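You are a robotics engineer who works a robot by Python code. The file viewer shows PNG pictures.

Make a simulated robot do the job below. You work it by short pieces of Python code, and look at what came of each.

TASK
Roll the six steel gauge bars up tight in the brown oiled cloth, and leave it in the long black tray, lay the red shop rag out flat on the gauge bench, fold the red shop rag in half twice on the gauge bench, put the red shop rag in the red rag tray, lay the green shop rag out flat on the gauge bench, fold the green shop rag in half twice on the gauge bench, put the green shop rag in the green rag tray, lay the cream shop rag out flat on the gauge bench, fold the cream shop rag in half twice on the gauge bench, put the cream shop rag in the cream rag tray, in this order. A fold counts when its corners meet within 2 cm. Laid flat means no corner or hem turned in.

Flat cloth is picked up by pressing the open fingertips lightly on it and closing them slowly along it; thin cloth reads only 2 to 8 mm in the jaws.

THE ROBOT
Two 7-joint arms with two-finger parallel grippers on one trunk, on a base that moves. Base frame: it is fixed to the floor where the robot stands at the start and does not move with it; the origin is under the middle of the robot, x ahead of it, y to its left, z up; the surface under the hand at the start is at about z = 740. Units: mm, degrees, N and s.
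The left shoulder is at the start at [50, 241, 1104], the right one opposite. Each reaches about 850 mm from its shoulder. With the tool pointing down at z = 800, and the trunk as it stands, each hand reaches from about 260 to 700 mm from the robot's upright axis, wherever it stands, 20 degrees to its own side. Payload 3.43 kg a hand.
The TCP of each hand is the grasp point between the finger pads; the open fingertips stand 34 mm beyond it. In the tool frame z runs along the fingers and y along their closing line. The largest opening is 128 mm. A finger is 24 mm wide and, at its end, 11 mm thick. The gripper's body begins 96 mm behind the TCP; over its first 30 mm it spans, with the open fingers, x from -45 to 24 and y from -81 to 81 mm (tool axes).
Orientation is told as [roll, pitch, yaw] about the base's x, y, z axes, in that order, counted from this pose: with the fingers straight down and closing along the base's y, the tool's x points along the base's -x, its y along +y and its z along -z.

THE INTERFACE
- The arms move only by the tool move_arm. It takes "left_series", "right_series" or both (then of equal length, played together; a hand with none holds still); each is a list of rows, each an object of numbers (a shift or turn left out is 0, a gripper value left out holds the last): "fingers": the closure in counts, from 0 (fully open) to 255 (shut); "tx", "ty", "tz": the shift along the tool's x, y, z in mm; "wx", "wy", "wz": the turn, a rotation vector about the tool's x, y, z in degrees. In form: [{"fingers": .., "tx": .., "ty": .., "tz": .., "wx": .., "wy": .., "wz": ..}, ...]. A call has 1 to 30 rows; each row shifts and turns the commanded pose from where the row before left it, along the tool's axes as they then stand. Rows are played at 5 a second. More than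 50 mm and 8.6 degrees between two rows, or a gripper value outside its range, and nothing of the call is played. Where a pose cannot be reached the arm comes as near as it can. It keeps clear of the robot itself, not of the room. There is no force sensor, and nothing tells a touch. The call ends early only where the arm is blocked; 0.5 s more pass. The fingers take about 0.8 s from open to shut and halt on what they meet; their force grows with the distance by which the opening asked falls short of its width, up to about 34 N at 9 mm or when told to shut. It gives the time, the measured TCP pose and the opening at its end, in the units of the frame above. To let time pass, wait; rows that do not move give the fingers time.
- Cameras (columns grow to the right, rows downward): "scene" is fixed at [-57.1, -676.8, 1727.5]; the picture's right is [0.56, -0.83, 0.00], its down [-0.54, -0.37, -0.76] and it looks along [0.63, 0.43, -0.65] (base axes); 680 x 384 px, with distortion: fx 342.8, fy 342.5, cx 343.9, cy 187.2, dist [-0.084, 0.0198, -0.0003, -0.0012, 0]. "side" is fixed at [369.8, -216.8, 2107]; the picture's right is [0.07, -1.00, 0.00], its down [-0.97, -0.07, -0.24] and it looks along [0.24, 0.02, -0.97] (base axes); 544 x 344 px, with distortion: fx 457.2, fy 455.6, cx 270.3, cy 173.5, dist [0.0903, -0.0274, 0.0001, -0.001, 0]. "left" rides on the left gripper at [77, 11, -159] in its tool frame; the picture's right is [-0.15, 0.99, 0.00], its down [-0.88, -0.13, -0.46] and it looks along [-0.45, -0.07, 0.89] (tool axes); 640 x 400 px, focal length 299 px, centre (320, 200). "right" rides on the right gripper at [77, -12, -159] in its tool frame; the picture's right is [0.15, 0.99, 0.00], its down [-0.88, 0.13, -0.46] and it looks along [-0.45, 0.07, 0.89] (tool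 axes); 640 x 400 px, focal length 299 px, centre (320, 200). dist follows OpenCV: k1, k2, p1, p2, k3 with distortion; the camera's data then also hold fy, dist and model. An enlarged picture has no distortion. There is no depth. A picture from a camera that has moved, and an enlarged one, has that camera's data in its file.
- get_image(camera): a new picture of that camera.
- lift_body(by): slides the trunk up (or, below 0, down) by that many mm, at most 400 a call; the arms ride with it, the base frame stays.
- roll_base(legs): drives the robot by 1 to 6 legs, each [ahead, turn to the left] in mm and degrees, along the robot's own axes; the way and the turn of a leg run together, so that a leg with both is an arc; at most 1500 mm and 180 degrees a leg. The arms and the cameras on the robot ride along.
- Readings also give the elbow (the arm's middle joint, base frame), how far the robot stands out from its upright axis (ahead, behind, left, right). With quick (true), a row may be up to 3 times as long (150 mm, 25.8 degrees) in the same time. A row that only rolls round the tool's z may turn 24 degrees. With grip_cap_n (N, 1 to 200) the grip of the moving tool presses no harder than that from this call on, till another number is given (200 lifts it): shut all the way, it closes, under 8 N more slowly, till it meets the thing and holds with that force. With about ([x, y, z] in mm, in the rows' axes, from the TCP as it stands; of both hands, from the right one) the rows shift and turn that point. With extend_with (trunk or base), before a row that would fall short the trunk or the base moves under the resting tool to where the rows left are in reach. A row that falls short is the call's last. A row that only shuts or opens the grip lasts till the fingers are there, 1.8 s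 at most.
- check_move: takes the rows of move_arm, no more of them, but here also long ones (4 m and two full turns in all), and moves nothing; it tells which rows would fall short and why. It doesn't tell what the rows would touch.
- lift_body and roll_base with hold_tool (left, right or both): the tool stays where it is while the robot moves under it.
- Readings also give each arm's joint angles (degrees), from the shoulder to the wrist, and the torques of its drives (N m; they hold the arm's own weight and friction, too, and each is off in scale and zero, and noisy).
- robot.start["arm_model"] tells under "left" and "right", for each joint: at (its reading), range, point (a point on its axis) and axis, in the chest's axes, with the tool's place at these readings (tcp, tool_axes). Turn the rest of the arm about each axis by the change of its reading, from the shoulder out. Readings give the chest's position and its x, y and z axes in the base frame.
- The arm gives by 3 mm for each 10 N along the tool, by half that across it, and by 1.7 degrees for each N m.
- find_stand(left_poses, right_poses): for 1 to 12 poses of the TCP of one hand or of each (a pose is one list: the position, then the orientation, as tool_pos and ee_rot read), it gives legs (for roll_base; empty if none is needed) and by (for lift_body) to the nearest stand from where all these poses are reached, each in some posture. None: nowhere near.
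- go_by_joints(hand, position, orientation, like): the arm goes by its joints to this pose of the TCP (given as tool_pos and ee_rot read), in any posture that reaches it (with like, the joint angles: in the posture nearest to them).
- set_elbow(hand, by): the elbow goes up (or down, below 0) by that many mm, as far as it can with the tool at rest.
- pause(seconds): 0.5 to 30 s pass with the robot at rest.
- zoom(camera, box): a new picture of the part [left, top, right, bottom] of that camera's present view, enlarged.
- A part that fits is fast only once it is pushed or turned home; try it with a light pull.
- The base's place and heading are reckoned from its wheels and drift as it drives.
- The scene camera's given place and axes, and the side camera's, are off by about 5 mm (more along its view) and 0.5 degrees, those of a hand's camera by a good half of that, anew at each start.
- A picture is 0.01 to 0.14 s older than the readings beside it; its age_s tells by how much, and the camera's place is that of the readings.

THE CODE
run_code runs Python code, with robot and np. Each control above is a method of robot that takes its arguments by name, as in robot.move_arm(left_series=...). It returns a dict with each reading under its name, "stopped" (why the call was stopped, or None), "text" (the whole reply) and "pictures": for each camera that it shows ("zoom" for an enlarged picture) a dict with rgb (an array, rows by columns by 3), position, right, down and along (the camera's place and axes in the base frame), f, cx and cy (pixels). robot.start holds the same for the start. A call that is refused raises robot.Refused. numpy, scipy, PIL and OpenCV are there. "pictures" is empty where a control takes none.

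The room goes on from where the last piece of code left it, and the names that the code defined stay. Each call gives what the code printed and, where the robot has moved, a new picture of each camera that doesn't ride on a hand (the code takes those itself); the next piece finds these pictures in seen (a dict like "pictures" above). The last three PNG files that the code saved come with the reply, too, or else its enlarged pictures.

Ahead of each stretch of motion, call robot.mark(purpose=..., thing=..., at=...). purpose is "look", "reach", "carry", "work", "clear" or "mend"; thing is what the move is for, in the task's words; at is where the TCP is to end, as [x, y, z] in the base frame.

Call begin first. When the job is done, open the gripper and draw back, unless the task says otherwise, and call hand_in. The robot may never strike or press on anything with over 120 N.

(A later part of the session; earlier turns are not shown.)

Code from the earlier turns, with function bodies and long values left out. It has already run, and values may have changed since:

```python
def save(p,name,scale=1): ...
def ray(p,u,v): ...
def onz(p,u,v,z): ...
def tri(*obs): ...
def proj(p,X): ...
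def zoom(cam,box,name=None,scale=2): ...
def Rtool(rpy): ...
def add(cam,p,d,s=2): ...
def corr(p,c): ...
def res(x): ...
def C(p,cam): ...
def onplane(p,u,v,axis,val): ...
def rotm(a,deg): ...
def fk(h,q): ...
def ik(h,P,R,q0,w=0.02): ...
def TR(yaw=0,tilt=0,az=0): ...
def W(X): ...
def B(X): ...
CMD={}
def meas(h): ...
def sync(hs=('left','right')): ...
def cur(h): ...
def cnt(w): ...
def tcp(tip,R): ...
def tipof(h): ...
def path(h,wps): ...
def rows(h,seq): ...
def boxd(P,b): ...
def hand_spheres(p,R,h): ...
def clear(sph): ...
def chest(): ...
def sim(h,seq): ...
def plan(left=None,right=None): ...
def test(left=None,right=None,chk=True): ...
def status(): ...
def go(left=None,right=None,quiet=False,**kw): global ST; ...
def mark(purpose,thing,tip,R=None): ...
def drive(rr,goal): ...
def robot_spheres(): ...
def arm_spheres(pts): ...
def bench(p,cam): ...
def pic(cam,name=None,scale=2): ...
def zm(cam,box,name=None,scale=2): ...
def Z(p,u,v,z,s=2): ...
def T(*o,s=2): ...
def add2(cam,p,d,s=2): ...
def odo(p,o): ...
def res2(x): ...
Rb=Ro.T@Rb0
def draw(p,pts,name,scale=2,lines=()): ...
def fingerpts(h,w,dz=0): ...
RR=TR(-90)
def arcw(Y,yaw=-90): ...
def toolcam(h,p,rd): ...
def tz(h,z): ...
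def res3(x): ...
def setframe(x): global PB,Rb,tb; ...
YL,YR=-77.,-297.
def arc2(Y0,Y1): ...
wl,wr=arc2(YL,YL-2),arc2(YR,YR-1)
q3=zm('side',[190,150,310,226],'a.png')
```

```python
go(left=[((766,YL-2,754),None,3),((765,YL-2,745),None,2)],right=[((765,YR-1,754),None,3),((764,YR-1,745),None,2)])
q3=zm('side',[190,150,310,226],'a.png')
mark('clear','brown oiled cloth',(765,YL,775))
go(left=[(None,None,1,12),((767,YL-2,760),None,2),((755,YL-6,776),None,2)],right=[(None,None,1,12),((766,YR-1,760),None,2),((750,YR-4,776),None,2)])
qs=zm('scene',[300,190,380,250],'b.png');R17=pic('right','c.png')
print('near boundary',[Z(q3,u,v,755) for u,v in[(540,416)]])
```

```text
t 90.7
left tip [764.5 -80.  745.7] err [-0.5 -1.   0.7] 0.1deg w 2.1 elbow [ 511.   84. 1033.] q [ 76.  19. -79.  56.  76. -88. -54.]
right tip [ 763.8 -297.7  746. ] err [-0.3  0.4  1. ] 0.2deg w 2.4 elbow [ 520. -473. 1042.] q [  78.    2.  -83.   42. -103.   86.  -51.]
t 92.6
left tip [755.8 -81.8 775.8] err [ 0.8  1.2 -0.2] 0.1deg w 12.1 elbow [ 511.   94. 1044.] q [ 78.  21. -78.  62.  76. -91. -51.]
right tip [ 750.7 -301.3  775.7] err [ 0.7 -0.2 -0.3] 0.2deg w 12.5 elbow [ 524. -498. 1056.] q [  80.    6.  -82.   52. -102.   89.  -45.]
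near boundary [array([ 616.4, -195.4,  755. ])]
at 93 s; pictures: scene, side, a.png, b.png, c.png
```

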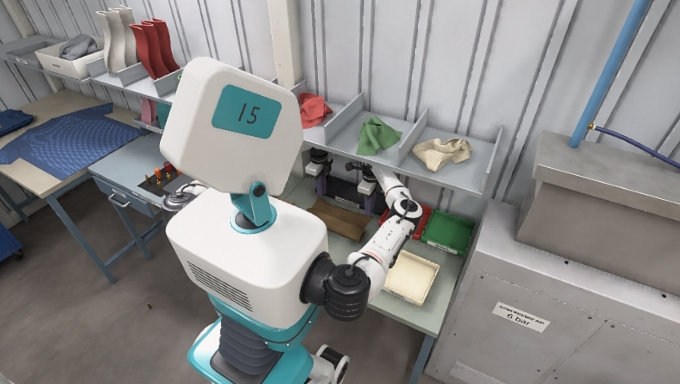

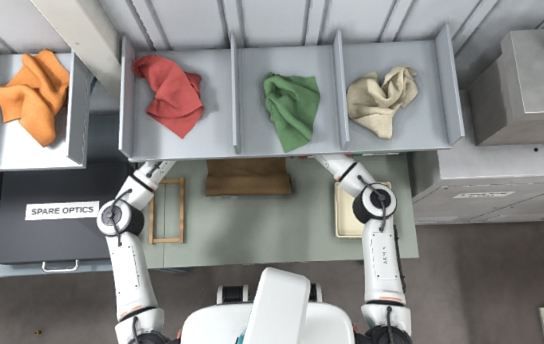

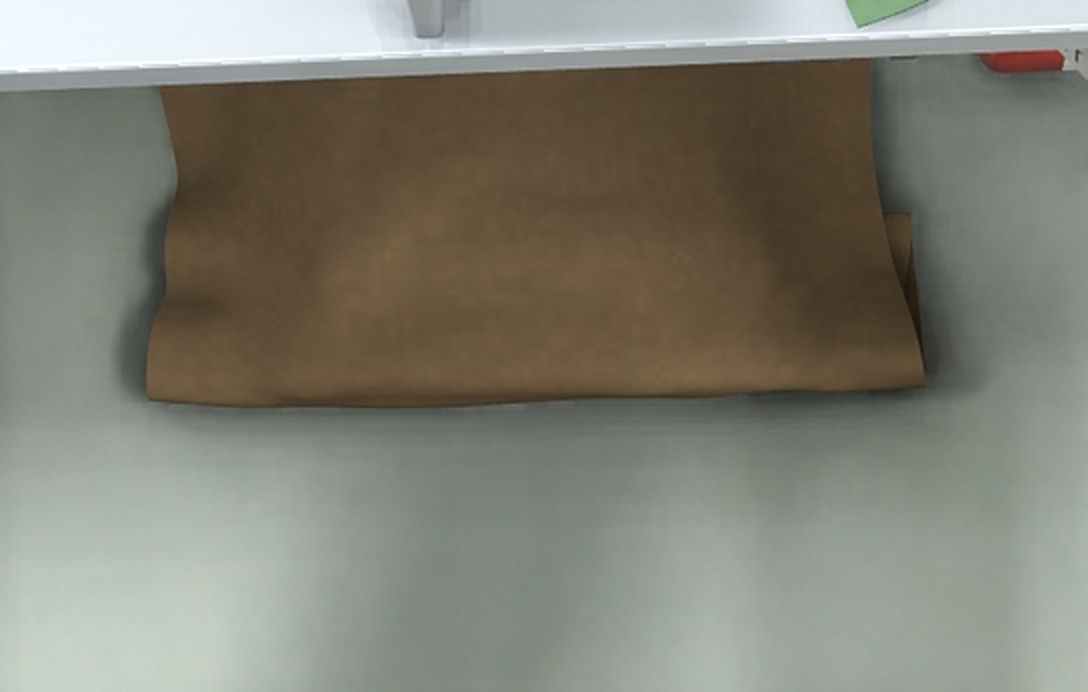

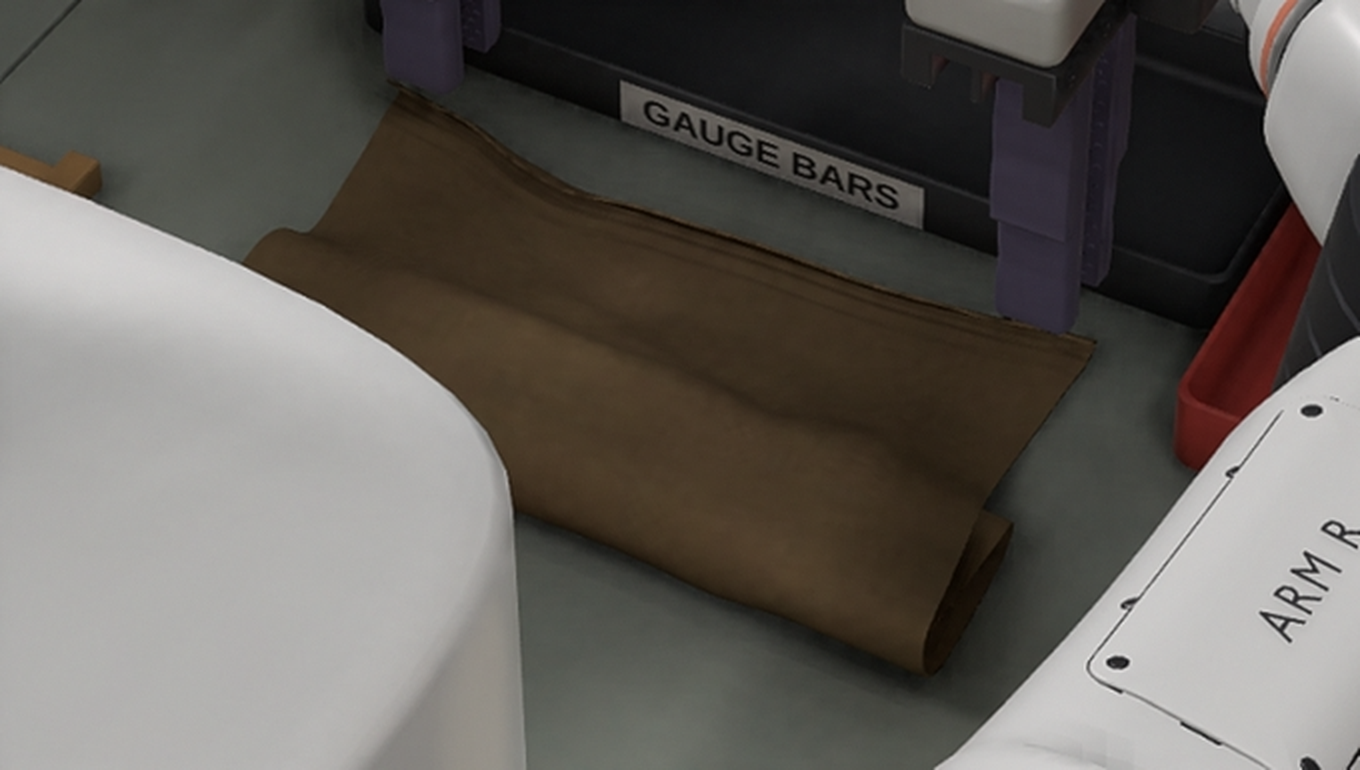

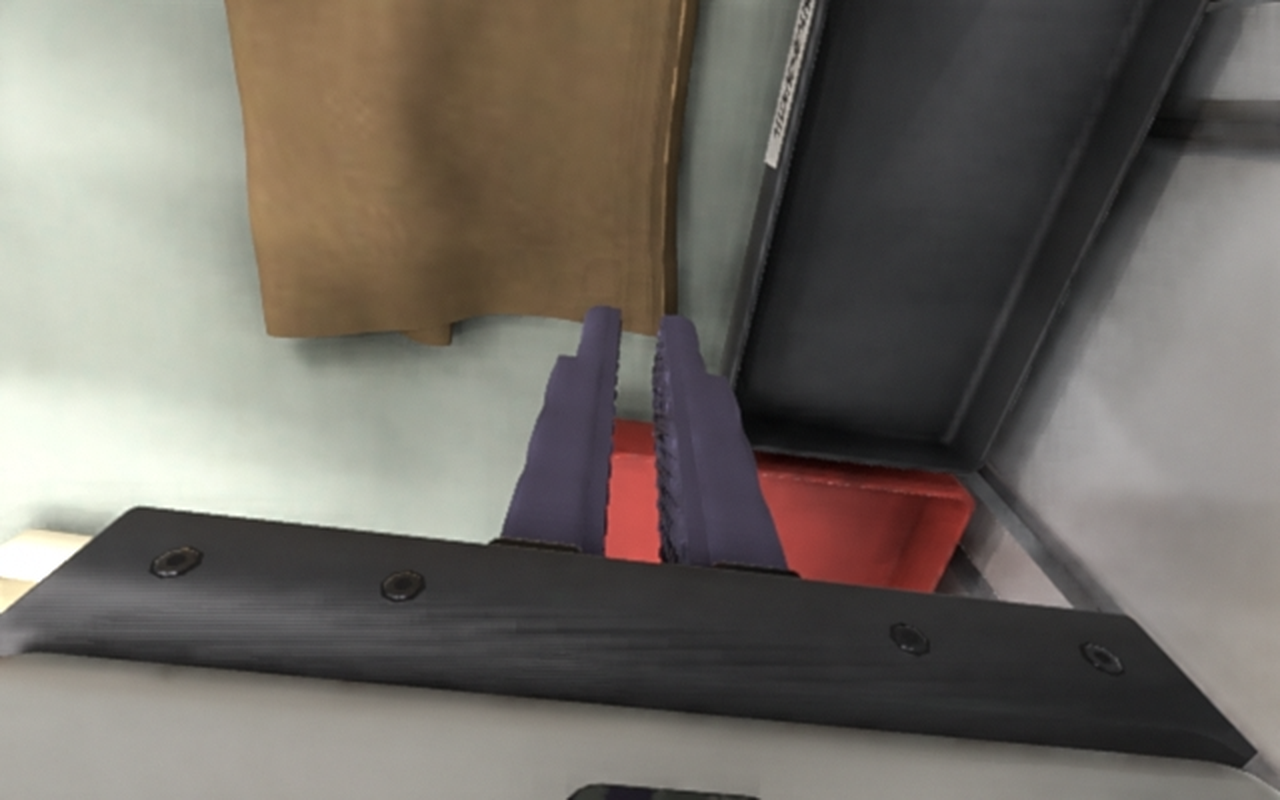

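```python
q5=zm('right',[290,60,390,190],'a.png')
RC=TR(-90,18,-90)   # leaning left, pads square to the roll
wl=[((700,-140,786),TR(-90,10,-90),5,78),((650,-197,790),RC,5)]
wr=[((660,-370,782),RR,5),((520,-400,800),RR,5)]
test(left=wl,right=wr)
```

```text
sim left ik err 0.0 clearance (11, 'shelf', 8, 3) q end [ 69.  29. -71.  93.  81. -83. -30.] j4 65.0 93.0 |j6| 91.0 |j7| 49.0
 sim right ik err 0.0 clearance (8, 'shelf', 8, 5) q end [ 75.  45. -80. 125. -99.  95. -12.] j4 59.0 125.0 |j6| 95.0 |j7| 43.0
  left 10 rows, max step 17.9 mm 2.0 deg
  right 10 rows, max step 35.1 mm 0.0 deg
  hand-hand gap (72, 0)
   every row is in reach
at 93 s; pictures: scene, side, a.png
```

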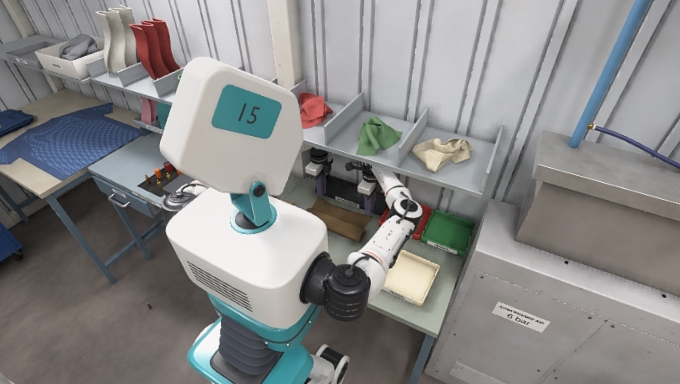

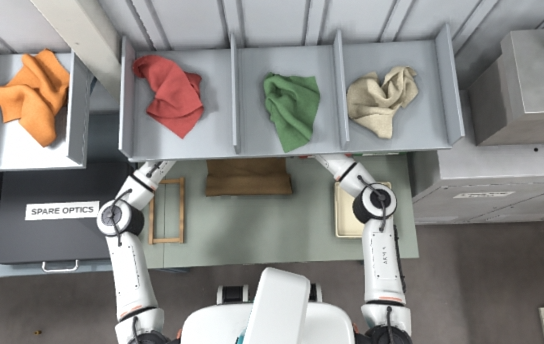

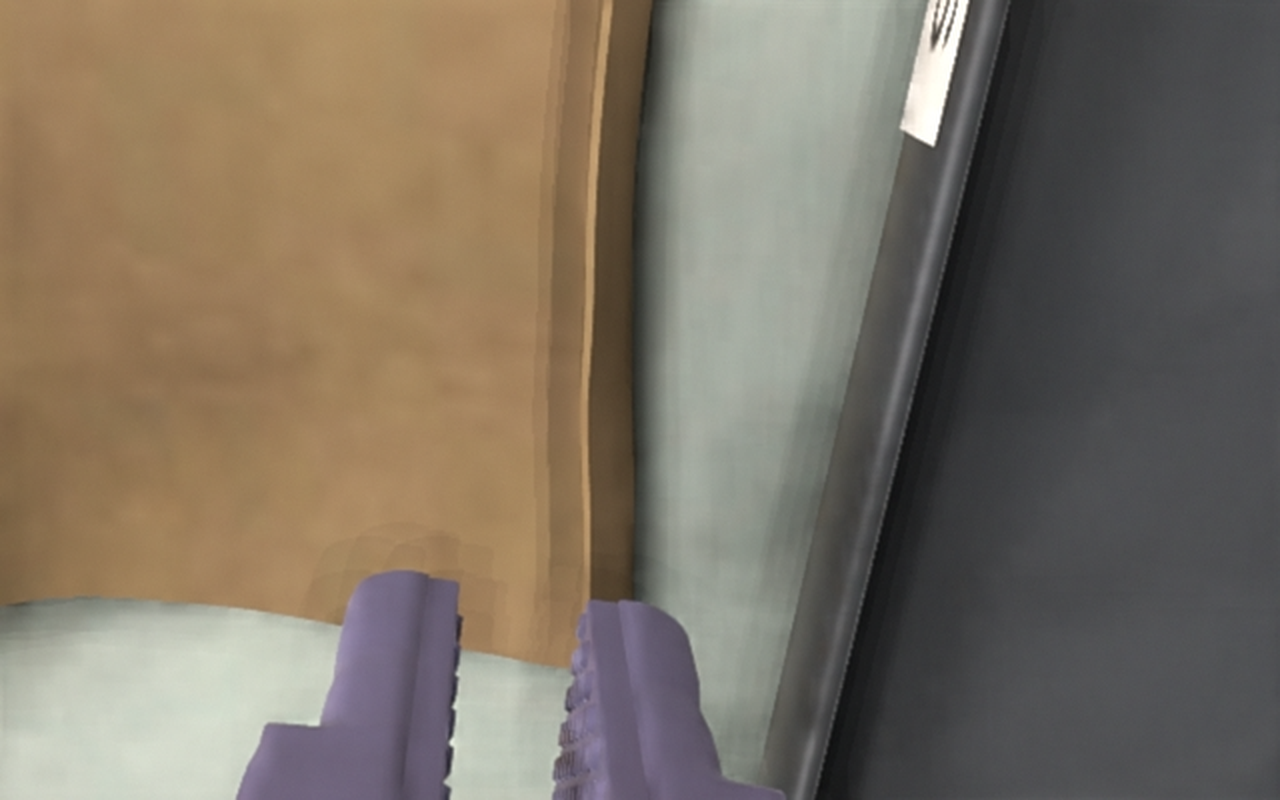

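```python
wl=[((700,-140,783),TR(-90,12,-90),5,78),((650,-197,786),RC,5)]
wr=[((660,-360,774),RR,5),((560,-395,777),RR,3),((520,-400,790),RR,2)]
mark('reach','brown oiled cloth',(650,-197,786))
go(left=wl,right=wr)
L18=pic('left');draw(L18,fingerpts('left',78,-40),'a.png');R18=pic('right','b.png');q3=zm('side',[190,150,310,226],'c.png')
```

```text
t 95.1
left tip [ 650.4 -197.6  787.6] err [ 0.4 -0.6  1.6] 0.3deg w 77.6 elbow [ 485.  136. 1010.] q [ 69.  29. -72.  93.  81. -83. -30.]
right tip [ 520.6 -400.4  790.4] err [ 0.4 -0.4  0.4] 0.3deg w 12.5 elbow [ 439. -690. 1041.] q [  74.   46.  -81.  126. -101.   94.  -12.]
at 95 s; pictures: scene, side, a.png, b.png, c.png
```

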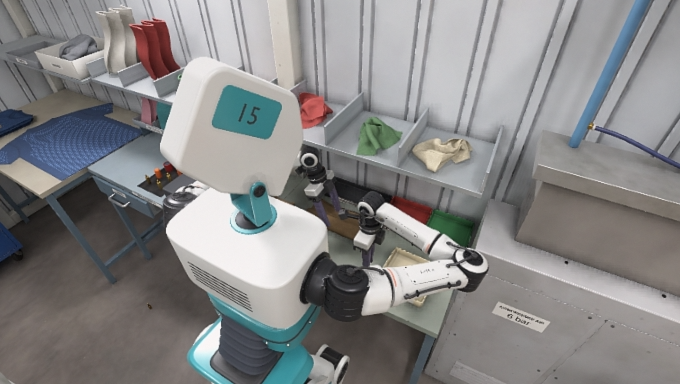

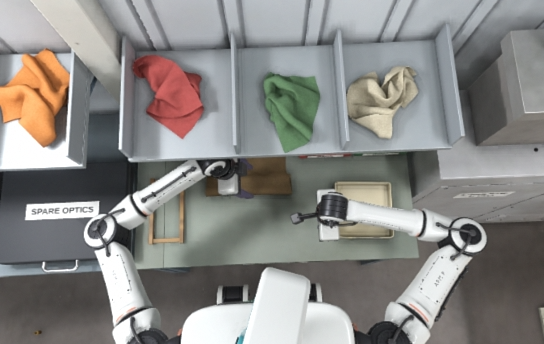

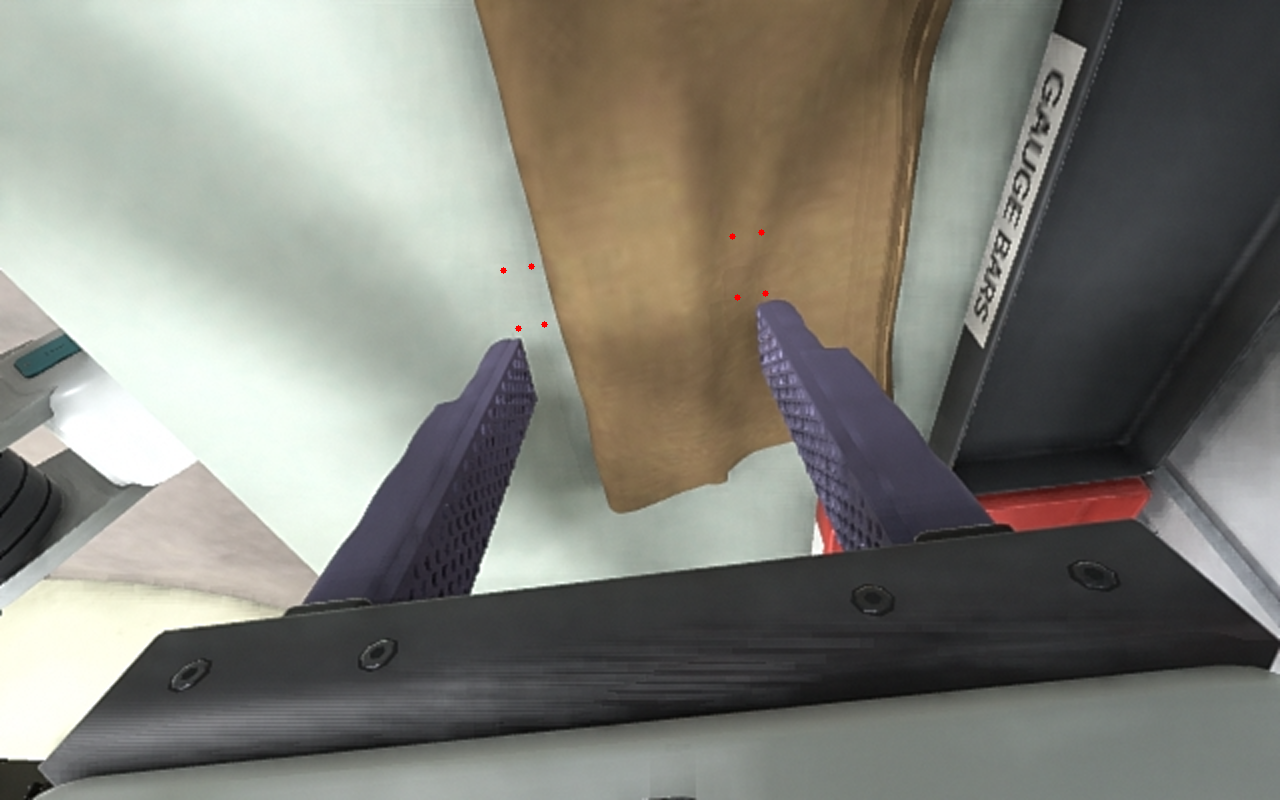

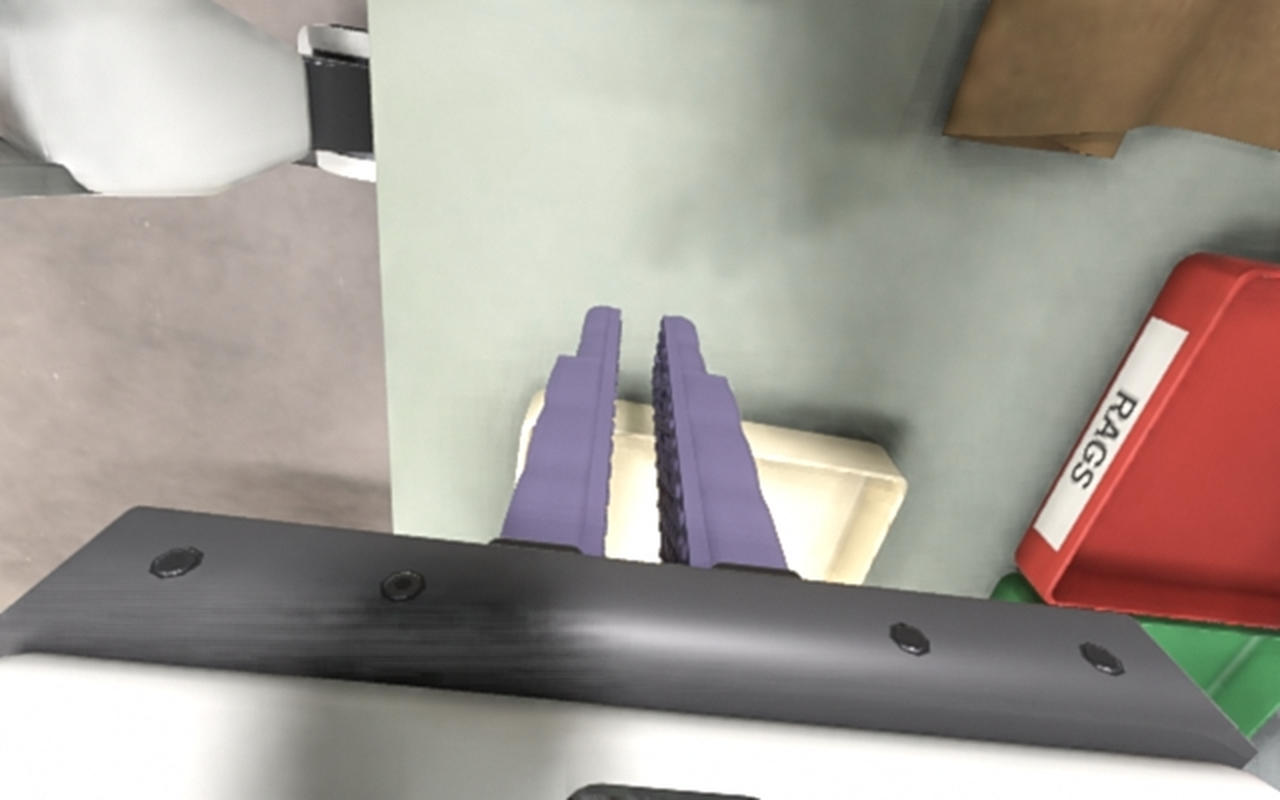

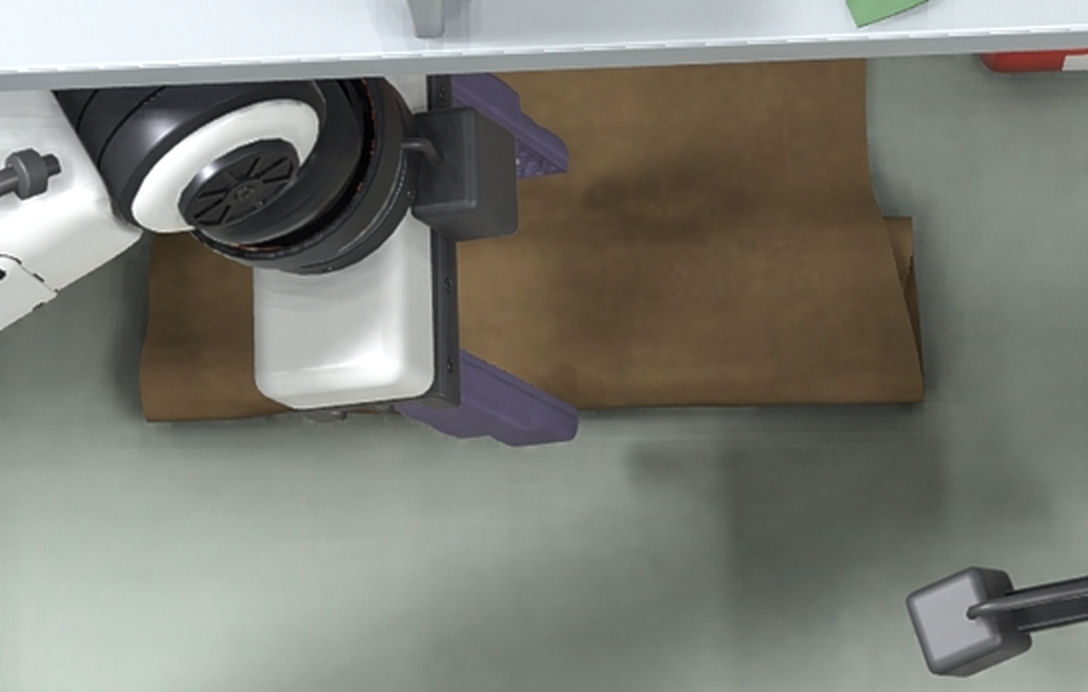

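```python
mark('reach','brown oiled cloth',(650.5,-197,746.5),RC)
go(left=[((650.5,-197,762),RC,4)])
def lag(h): return (Rb.T@(meas(h)[0]-CMD[h][0]))
if lag('left')[2]<2.5:
    go(left=[((650.5,-197,746.5),RC,3)])
    if lag('left')[2]<3:
        go(left=[(None,None,3,[64,52,0])])
L19=pic('left','a.png');q3=zm('side',[190,150,310,226],'b.png');qs=zm('scene',[300,190,380,250],'c.png')
```

```text
t 96.2
left tip [ 651.4 -198.   762.7] err [ 1.  -1.   0.7] 0.3deg w 77.6 elbow [480. 135. 998.] q [ 67.  29. -73.  91.  79. -80. -31.]
right tip [ 520.7 -400.3  790.1] err [ 0.7 -0.2  0.1] 0.2deg w 12.5 elbow [ 443. -693. 1041.] q [  74.   46.  -81.  125. -101.   94.  -12.]
t 97.1
left tip [ 651.7 -198.5  746.8] err [ 1.3 -1.5  0.3] 0.4deg w 77.7 elbow [479. 132. 990.] q [ 65.  29. -73.  91.  78. -79. -32.]
right tip [ 520.7 -400.3  790.1] err [ 0.7 -0.2  0.1] 0.2deg w 12.5 elbow [ 443. -693. 1041.] q [  74.   46.  -81.  125. -101.   94.  -12.]
t 99.4
left tip [ 650.3 -196.6  748.3] err [-0.1  0.4  1.8] 0.3deg w 46.4 elbow [479. 132. 990.] q [ 65.  29. -73.  91.  78. -79. -32.]
right tip [ 520.5 -400.2  790.2] err [ 0.5 -0.2  0.2] 0.2deg w 12.5 elbow [ 443. -693. 1041.] q [  74.   46.  -81.  125. -101.   94.  -12.]
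at 100 s; pictures: scene, side, a.png, b.png, c.png
```

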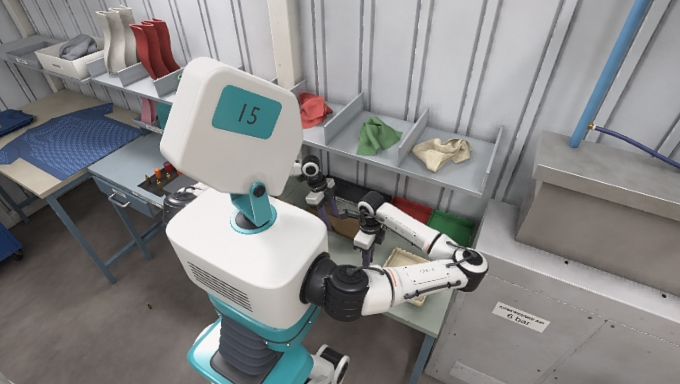

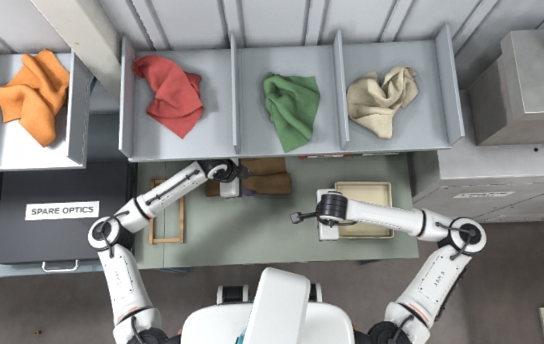

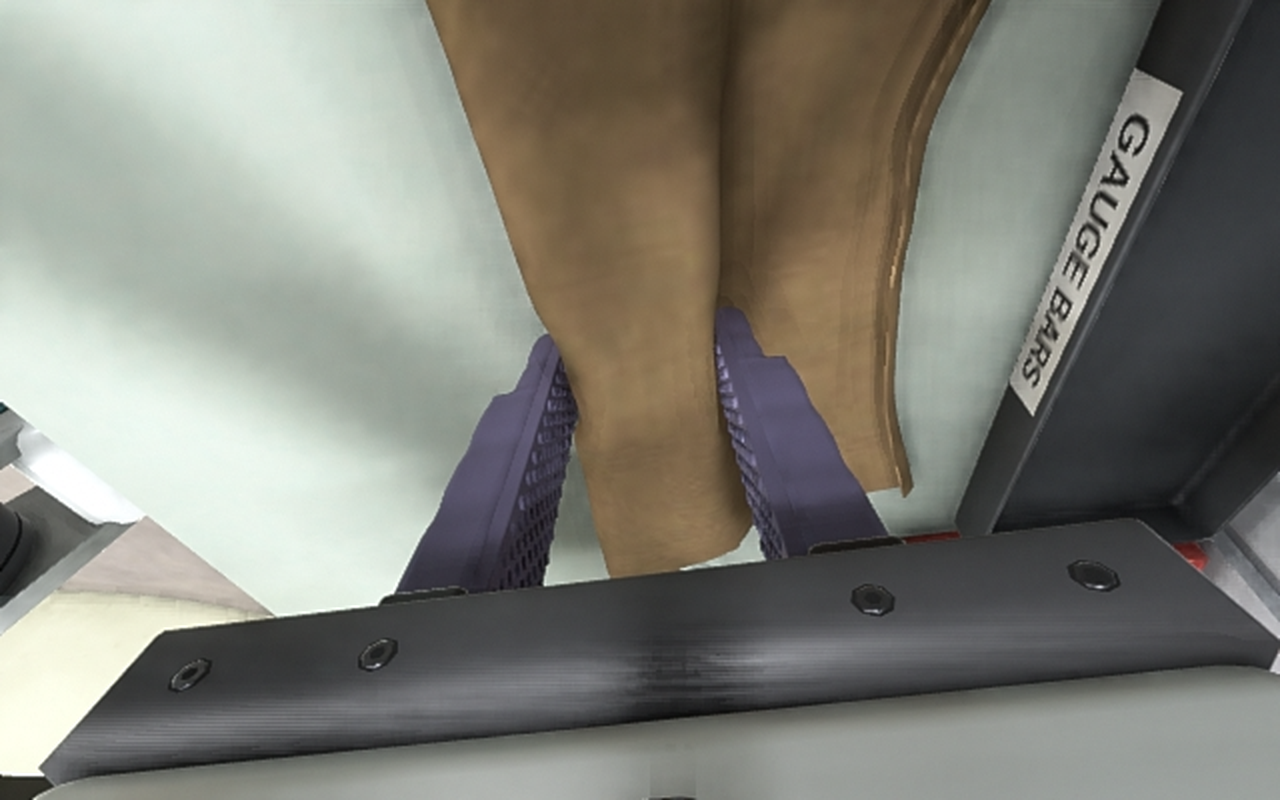

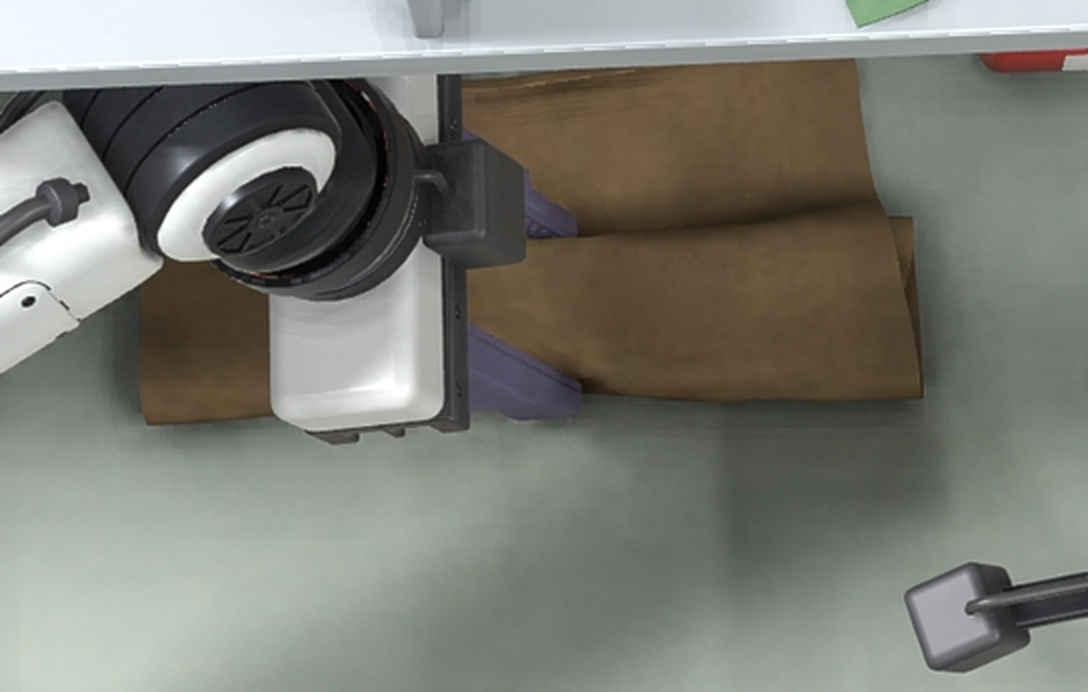

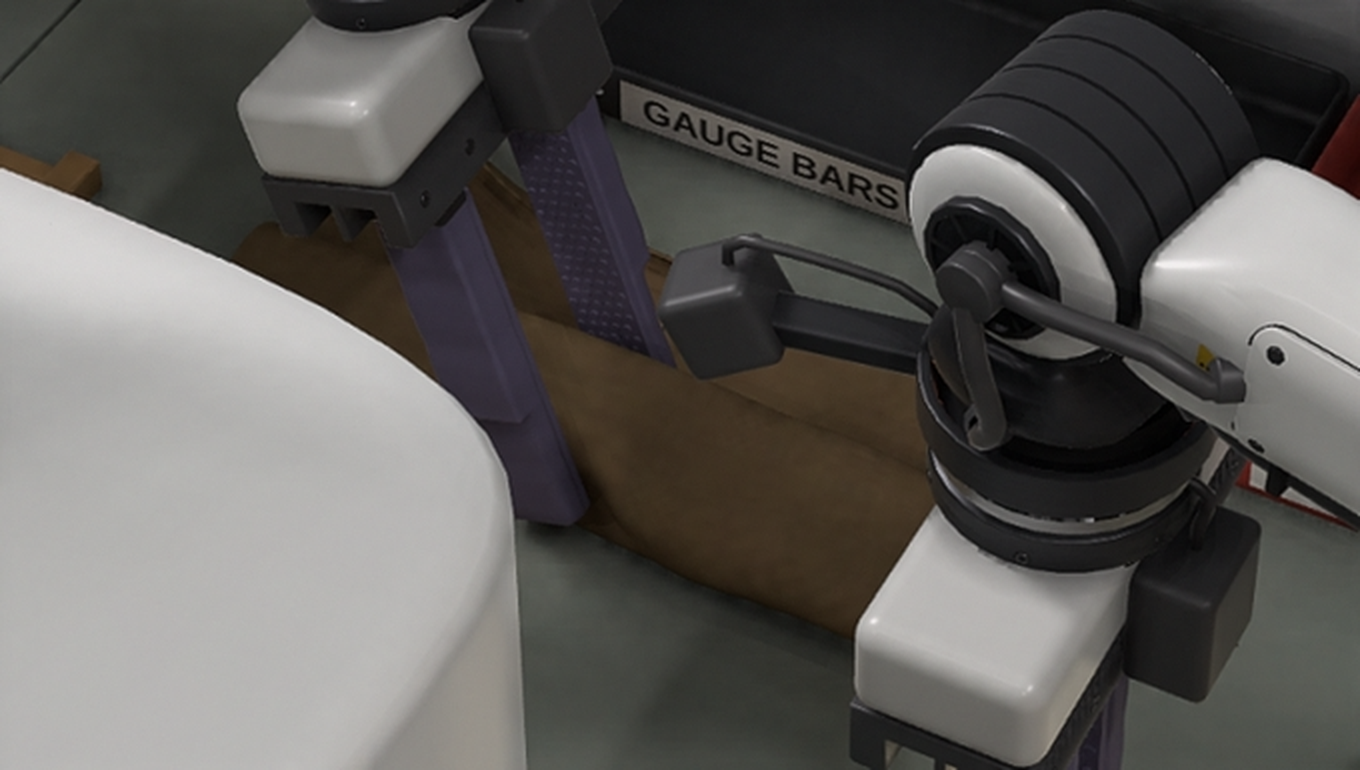

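```python
def RT(t): return rotm([0,-1,0],t)@RC
wl=[((650.5,-197,762),RT(1),3),((660,-196,798),RT(14),4),((700,-194,815),RT(24),4)]
test(left=wl)
wl2=wl+[((790,-192,802),RT(24),5),((826,-191,772),RT(14),5),((838,-191,756),RT(9),4)]
test(left=wl2)
```

```text
sim left ik err 0.0 clearance (23, 'shelf', 29, 9) q end [ 68.  35. -73. 107.  59. -73. -24.] j4 92.0 107.0 |j6| 80.0 |j7| 32.0
  left 11 rows, max step 12.2 mm 3.2 deg
  hand-hand gap (137, 6)
   every row is in reach
 sim left ik err 0.0 clearance (5, 'wall', 13, 24) q end [ 75.   6. -69.  34.  78. -72. -67.] j4 34.0 108.0 |j6| 80.0 |j7| 67.0
  left 25 rows, max step 21.3 mm 3.2 deg
  hand-hand gap (136, 7)
   every row is in reach
at 100 s; pictures: scene, side
```

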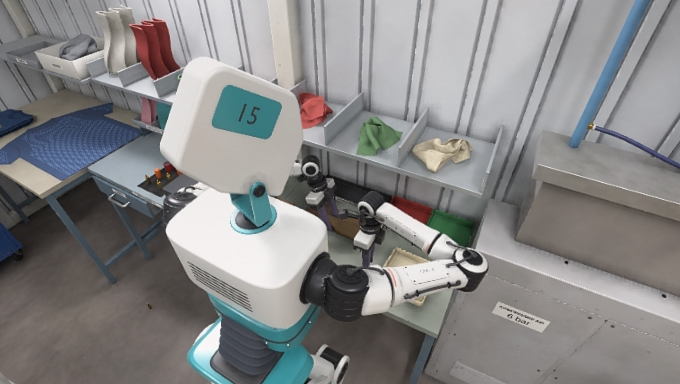

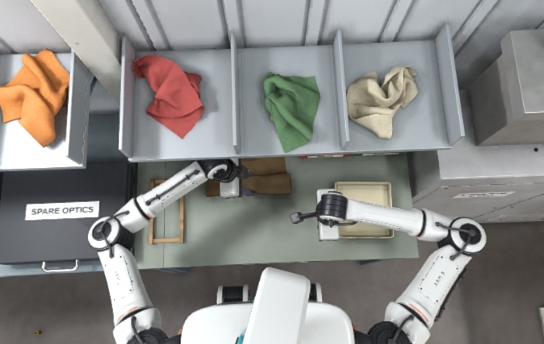

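```python
mark('carry','brown oiled cloth roll with the six steel gauge bars',(834,-191,757),RT(11))
go(left=wl)
L19=pic('left','a.png');qs=zm('scene',[300,180,380,250],'b.png');R19=pic('right','c.png')
```

```text
t 103.3
left tip [ 702.  -194.1  817.2] err [ 2.2 -0.   2.3] 0.4deg w 44.8 elbow [ 472.  159. 1013.] q [ 69.  35. -74. 107.  60. -73. -24.]
right tip [ 519.8 -402.3  789.9] err [-0.2 -2.2 -0.1] 0.2deg w 12.5 elbow [ 443. -693. 1041.] q [  74.   46.  -81.  125. -101.   94.  -12.]
at 103 s; pictures: scene, side, a.png, b.png, c.png
```

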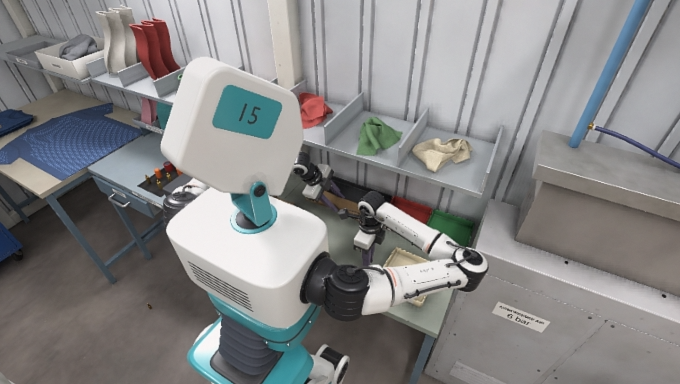

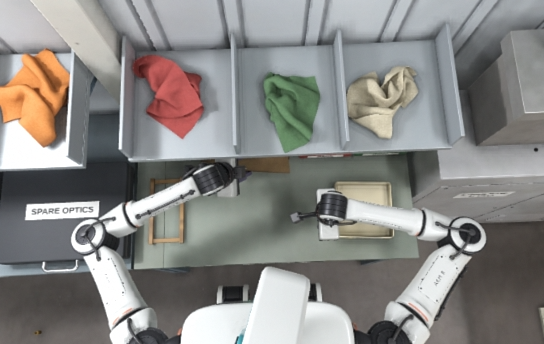

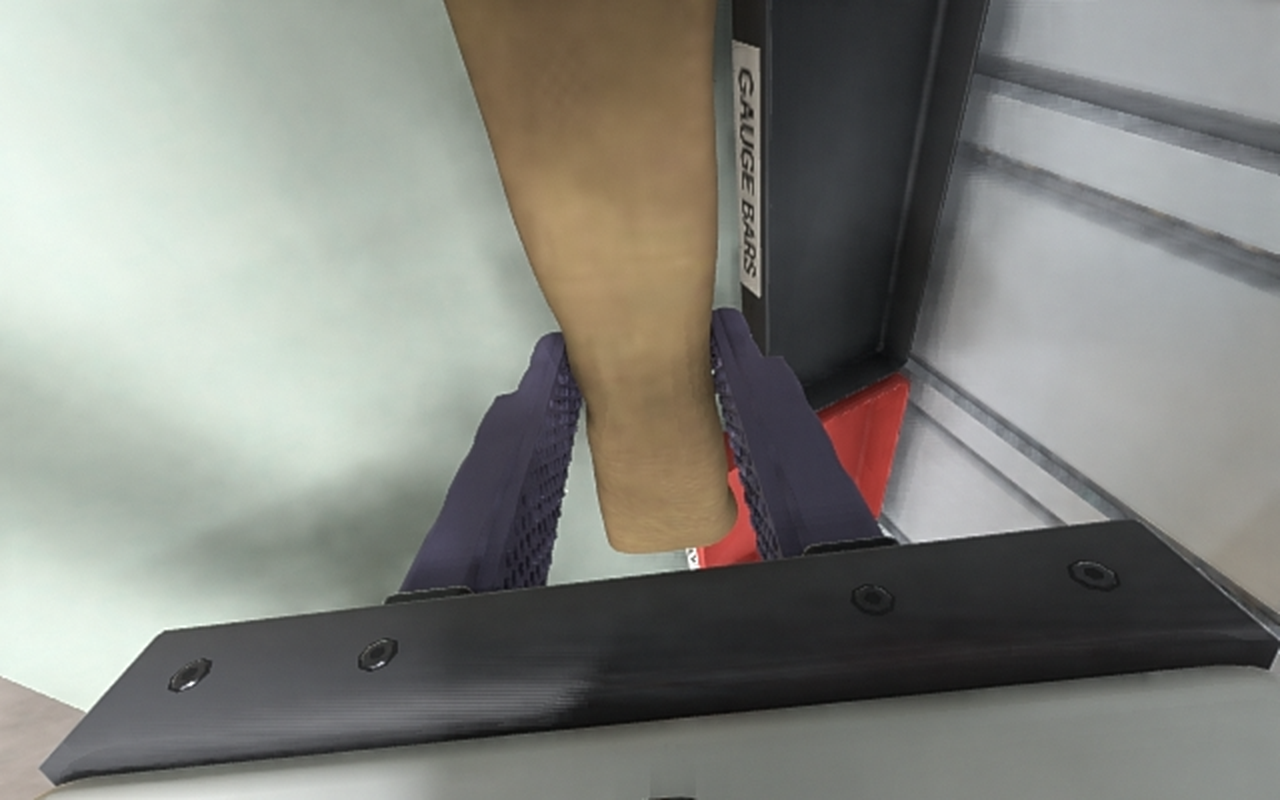

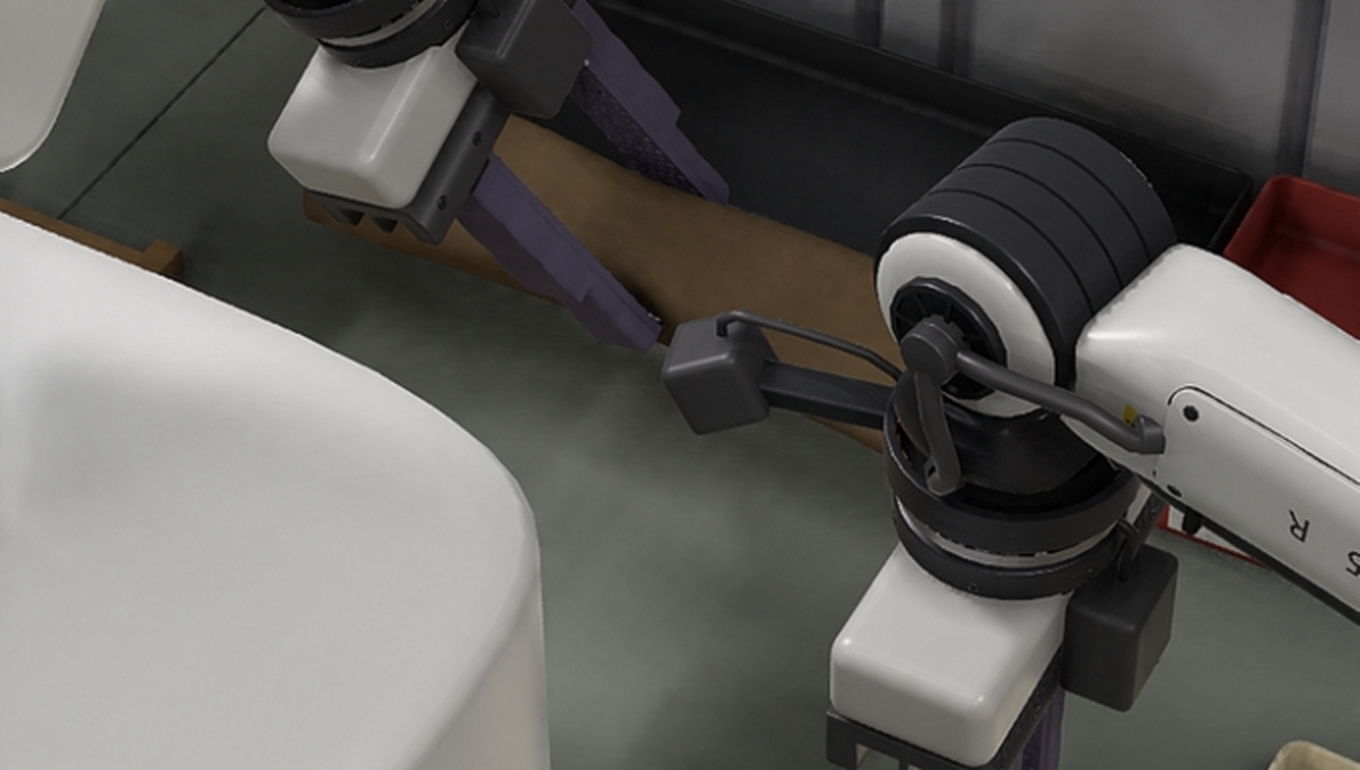

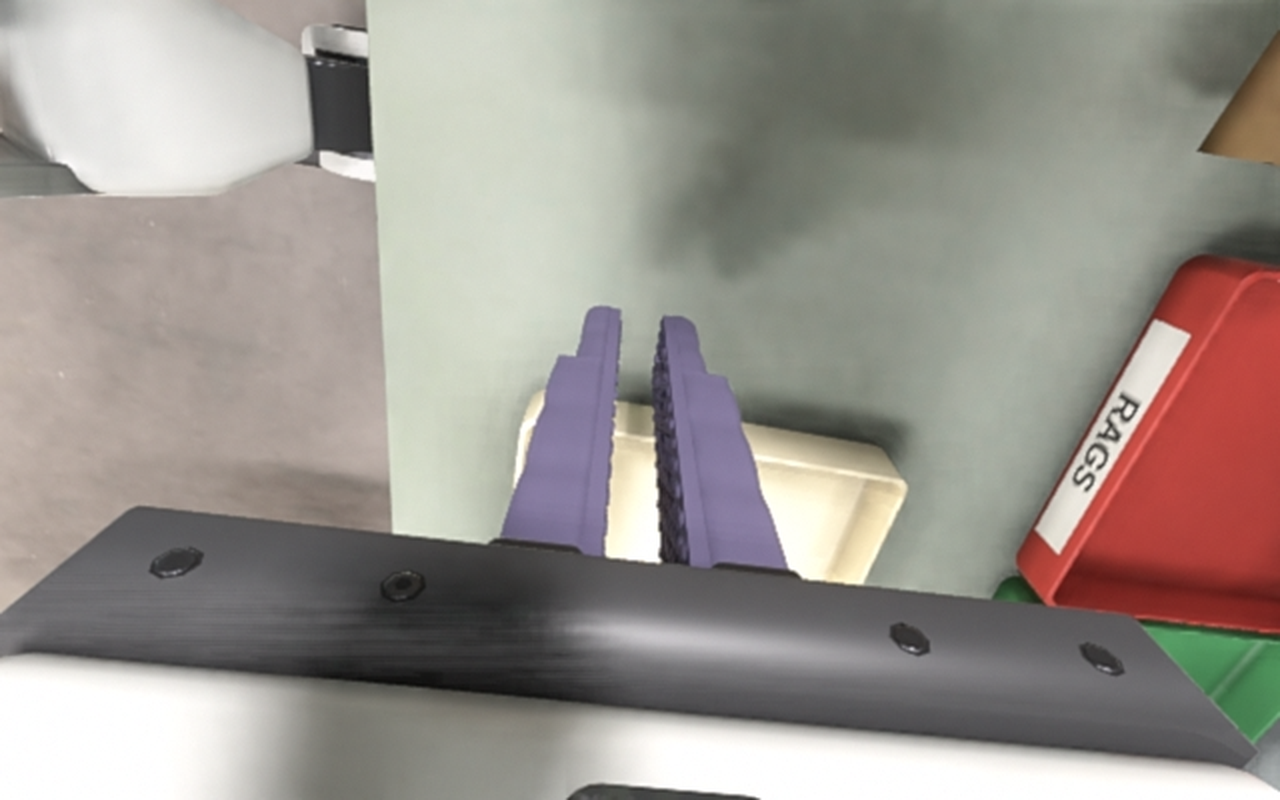

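```python
wl=[((790,-191,800),RT(24),5),((822,-190,776),RT(16),5),((829,-190,761),RT(12),3)]
test(left=wl,chk=False)
go(left=wl)
L20=pic('left','a.png');qs=zm('scene',[310,165,400,225],'b.png')
```

```text
sim left ik err 0.0 clearance (18, 'shelf', 8, 1) q end [ 73.  12. -71.  49.  76. -71. -59.] j4 49.0 104.0 |j6| 72.0 |j7| 59.0
  left 13 rows, max step 22.5 mm 1.6 deg
  hand-hand gap (155, 0)
t 106.2
left tip [ 828.7 -191.4  766.4] err [-0.4 -1.1  5.3] 0.5deg w 44.6 elbow [ 515.   48. 1019.] q [ 73.  13. -70.  50.  76. -71. -59.]
right tip [ 519.5 -402.3  790.1] err [-0.6 -2.3  0.1] 0.2deg w 12.5 elbow [ 443. -693. 1041.] q [  74.   46.  -81.  125. -101.   94.  -12.]
at 106 s; pictures: scene, side, a.png, b.png
```

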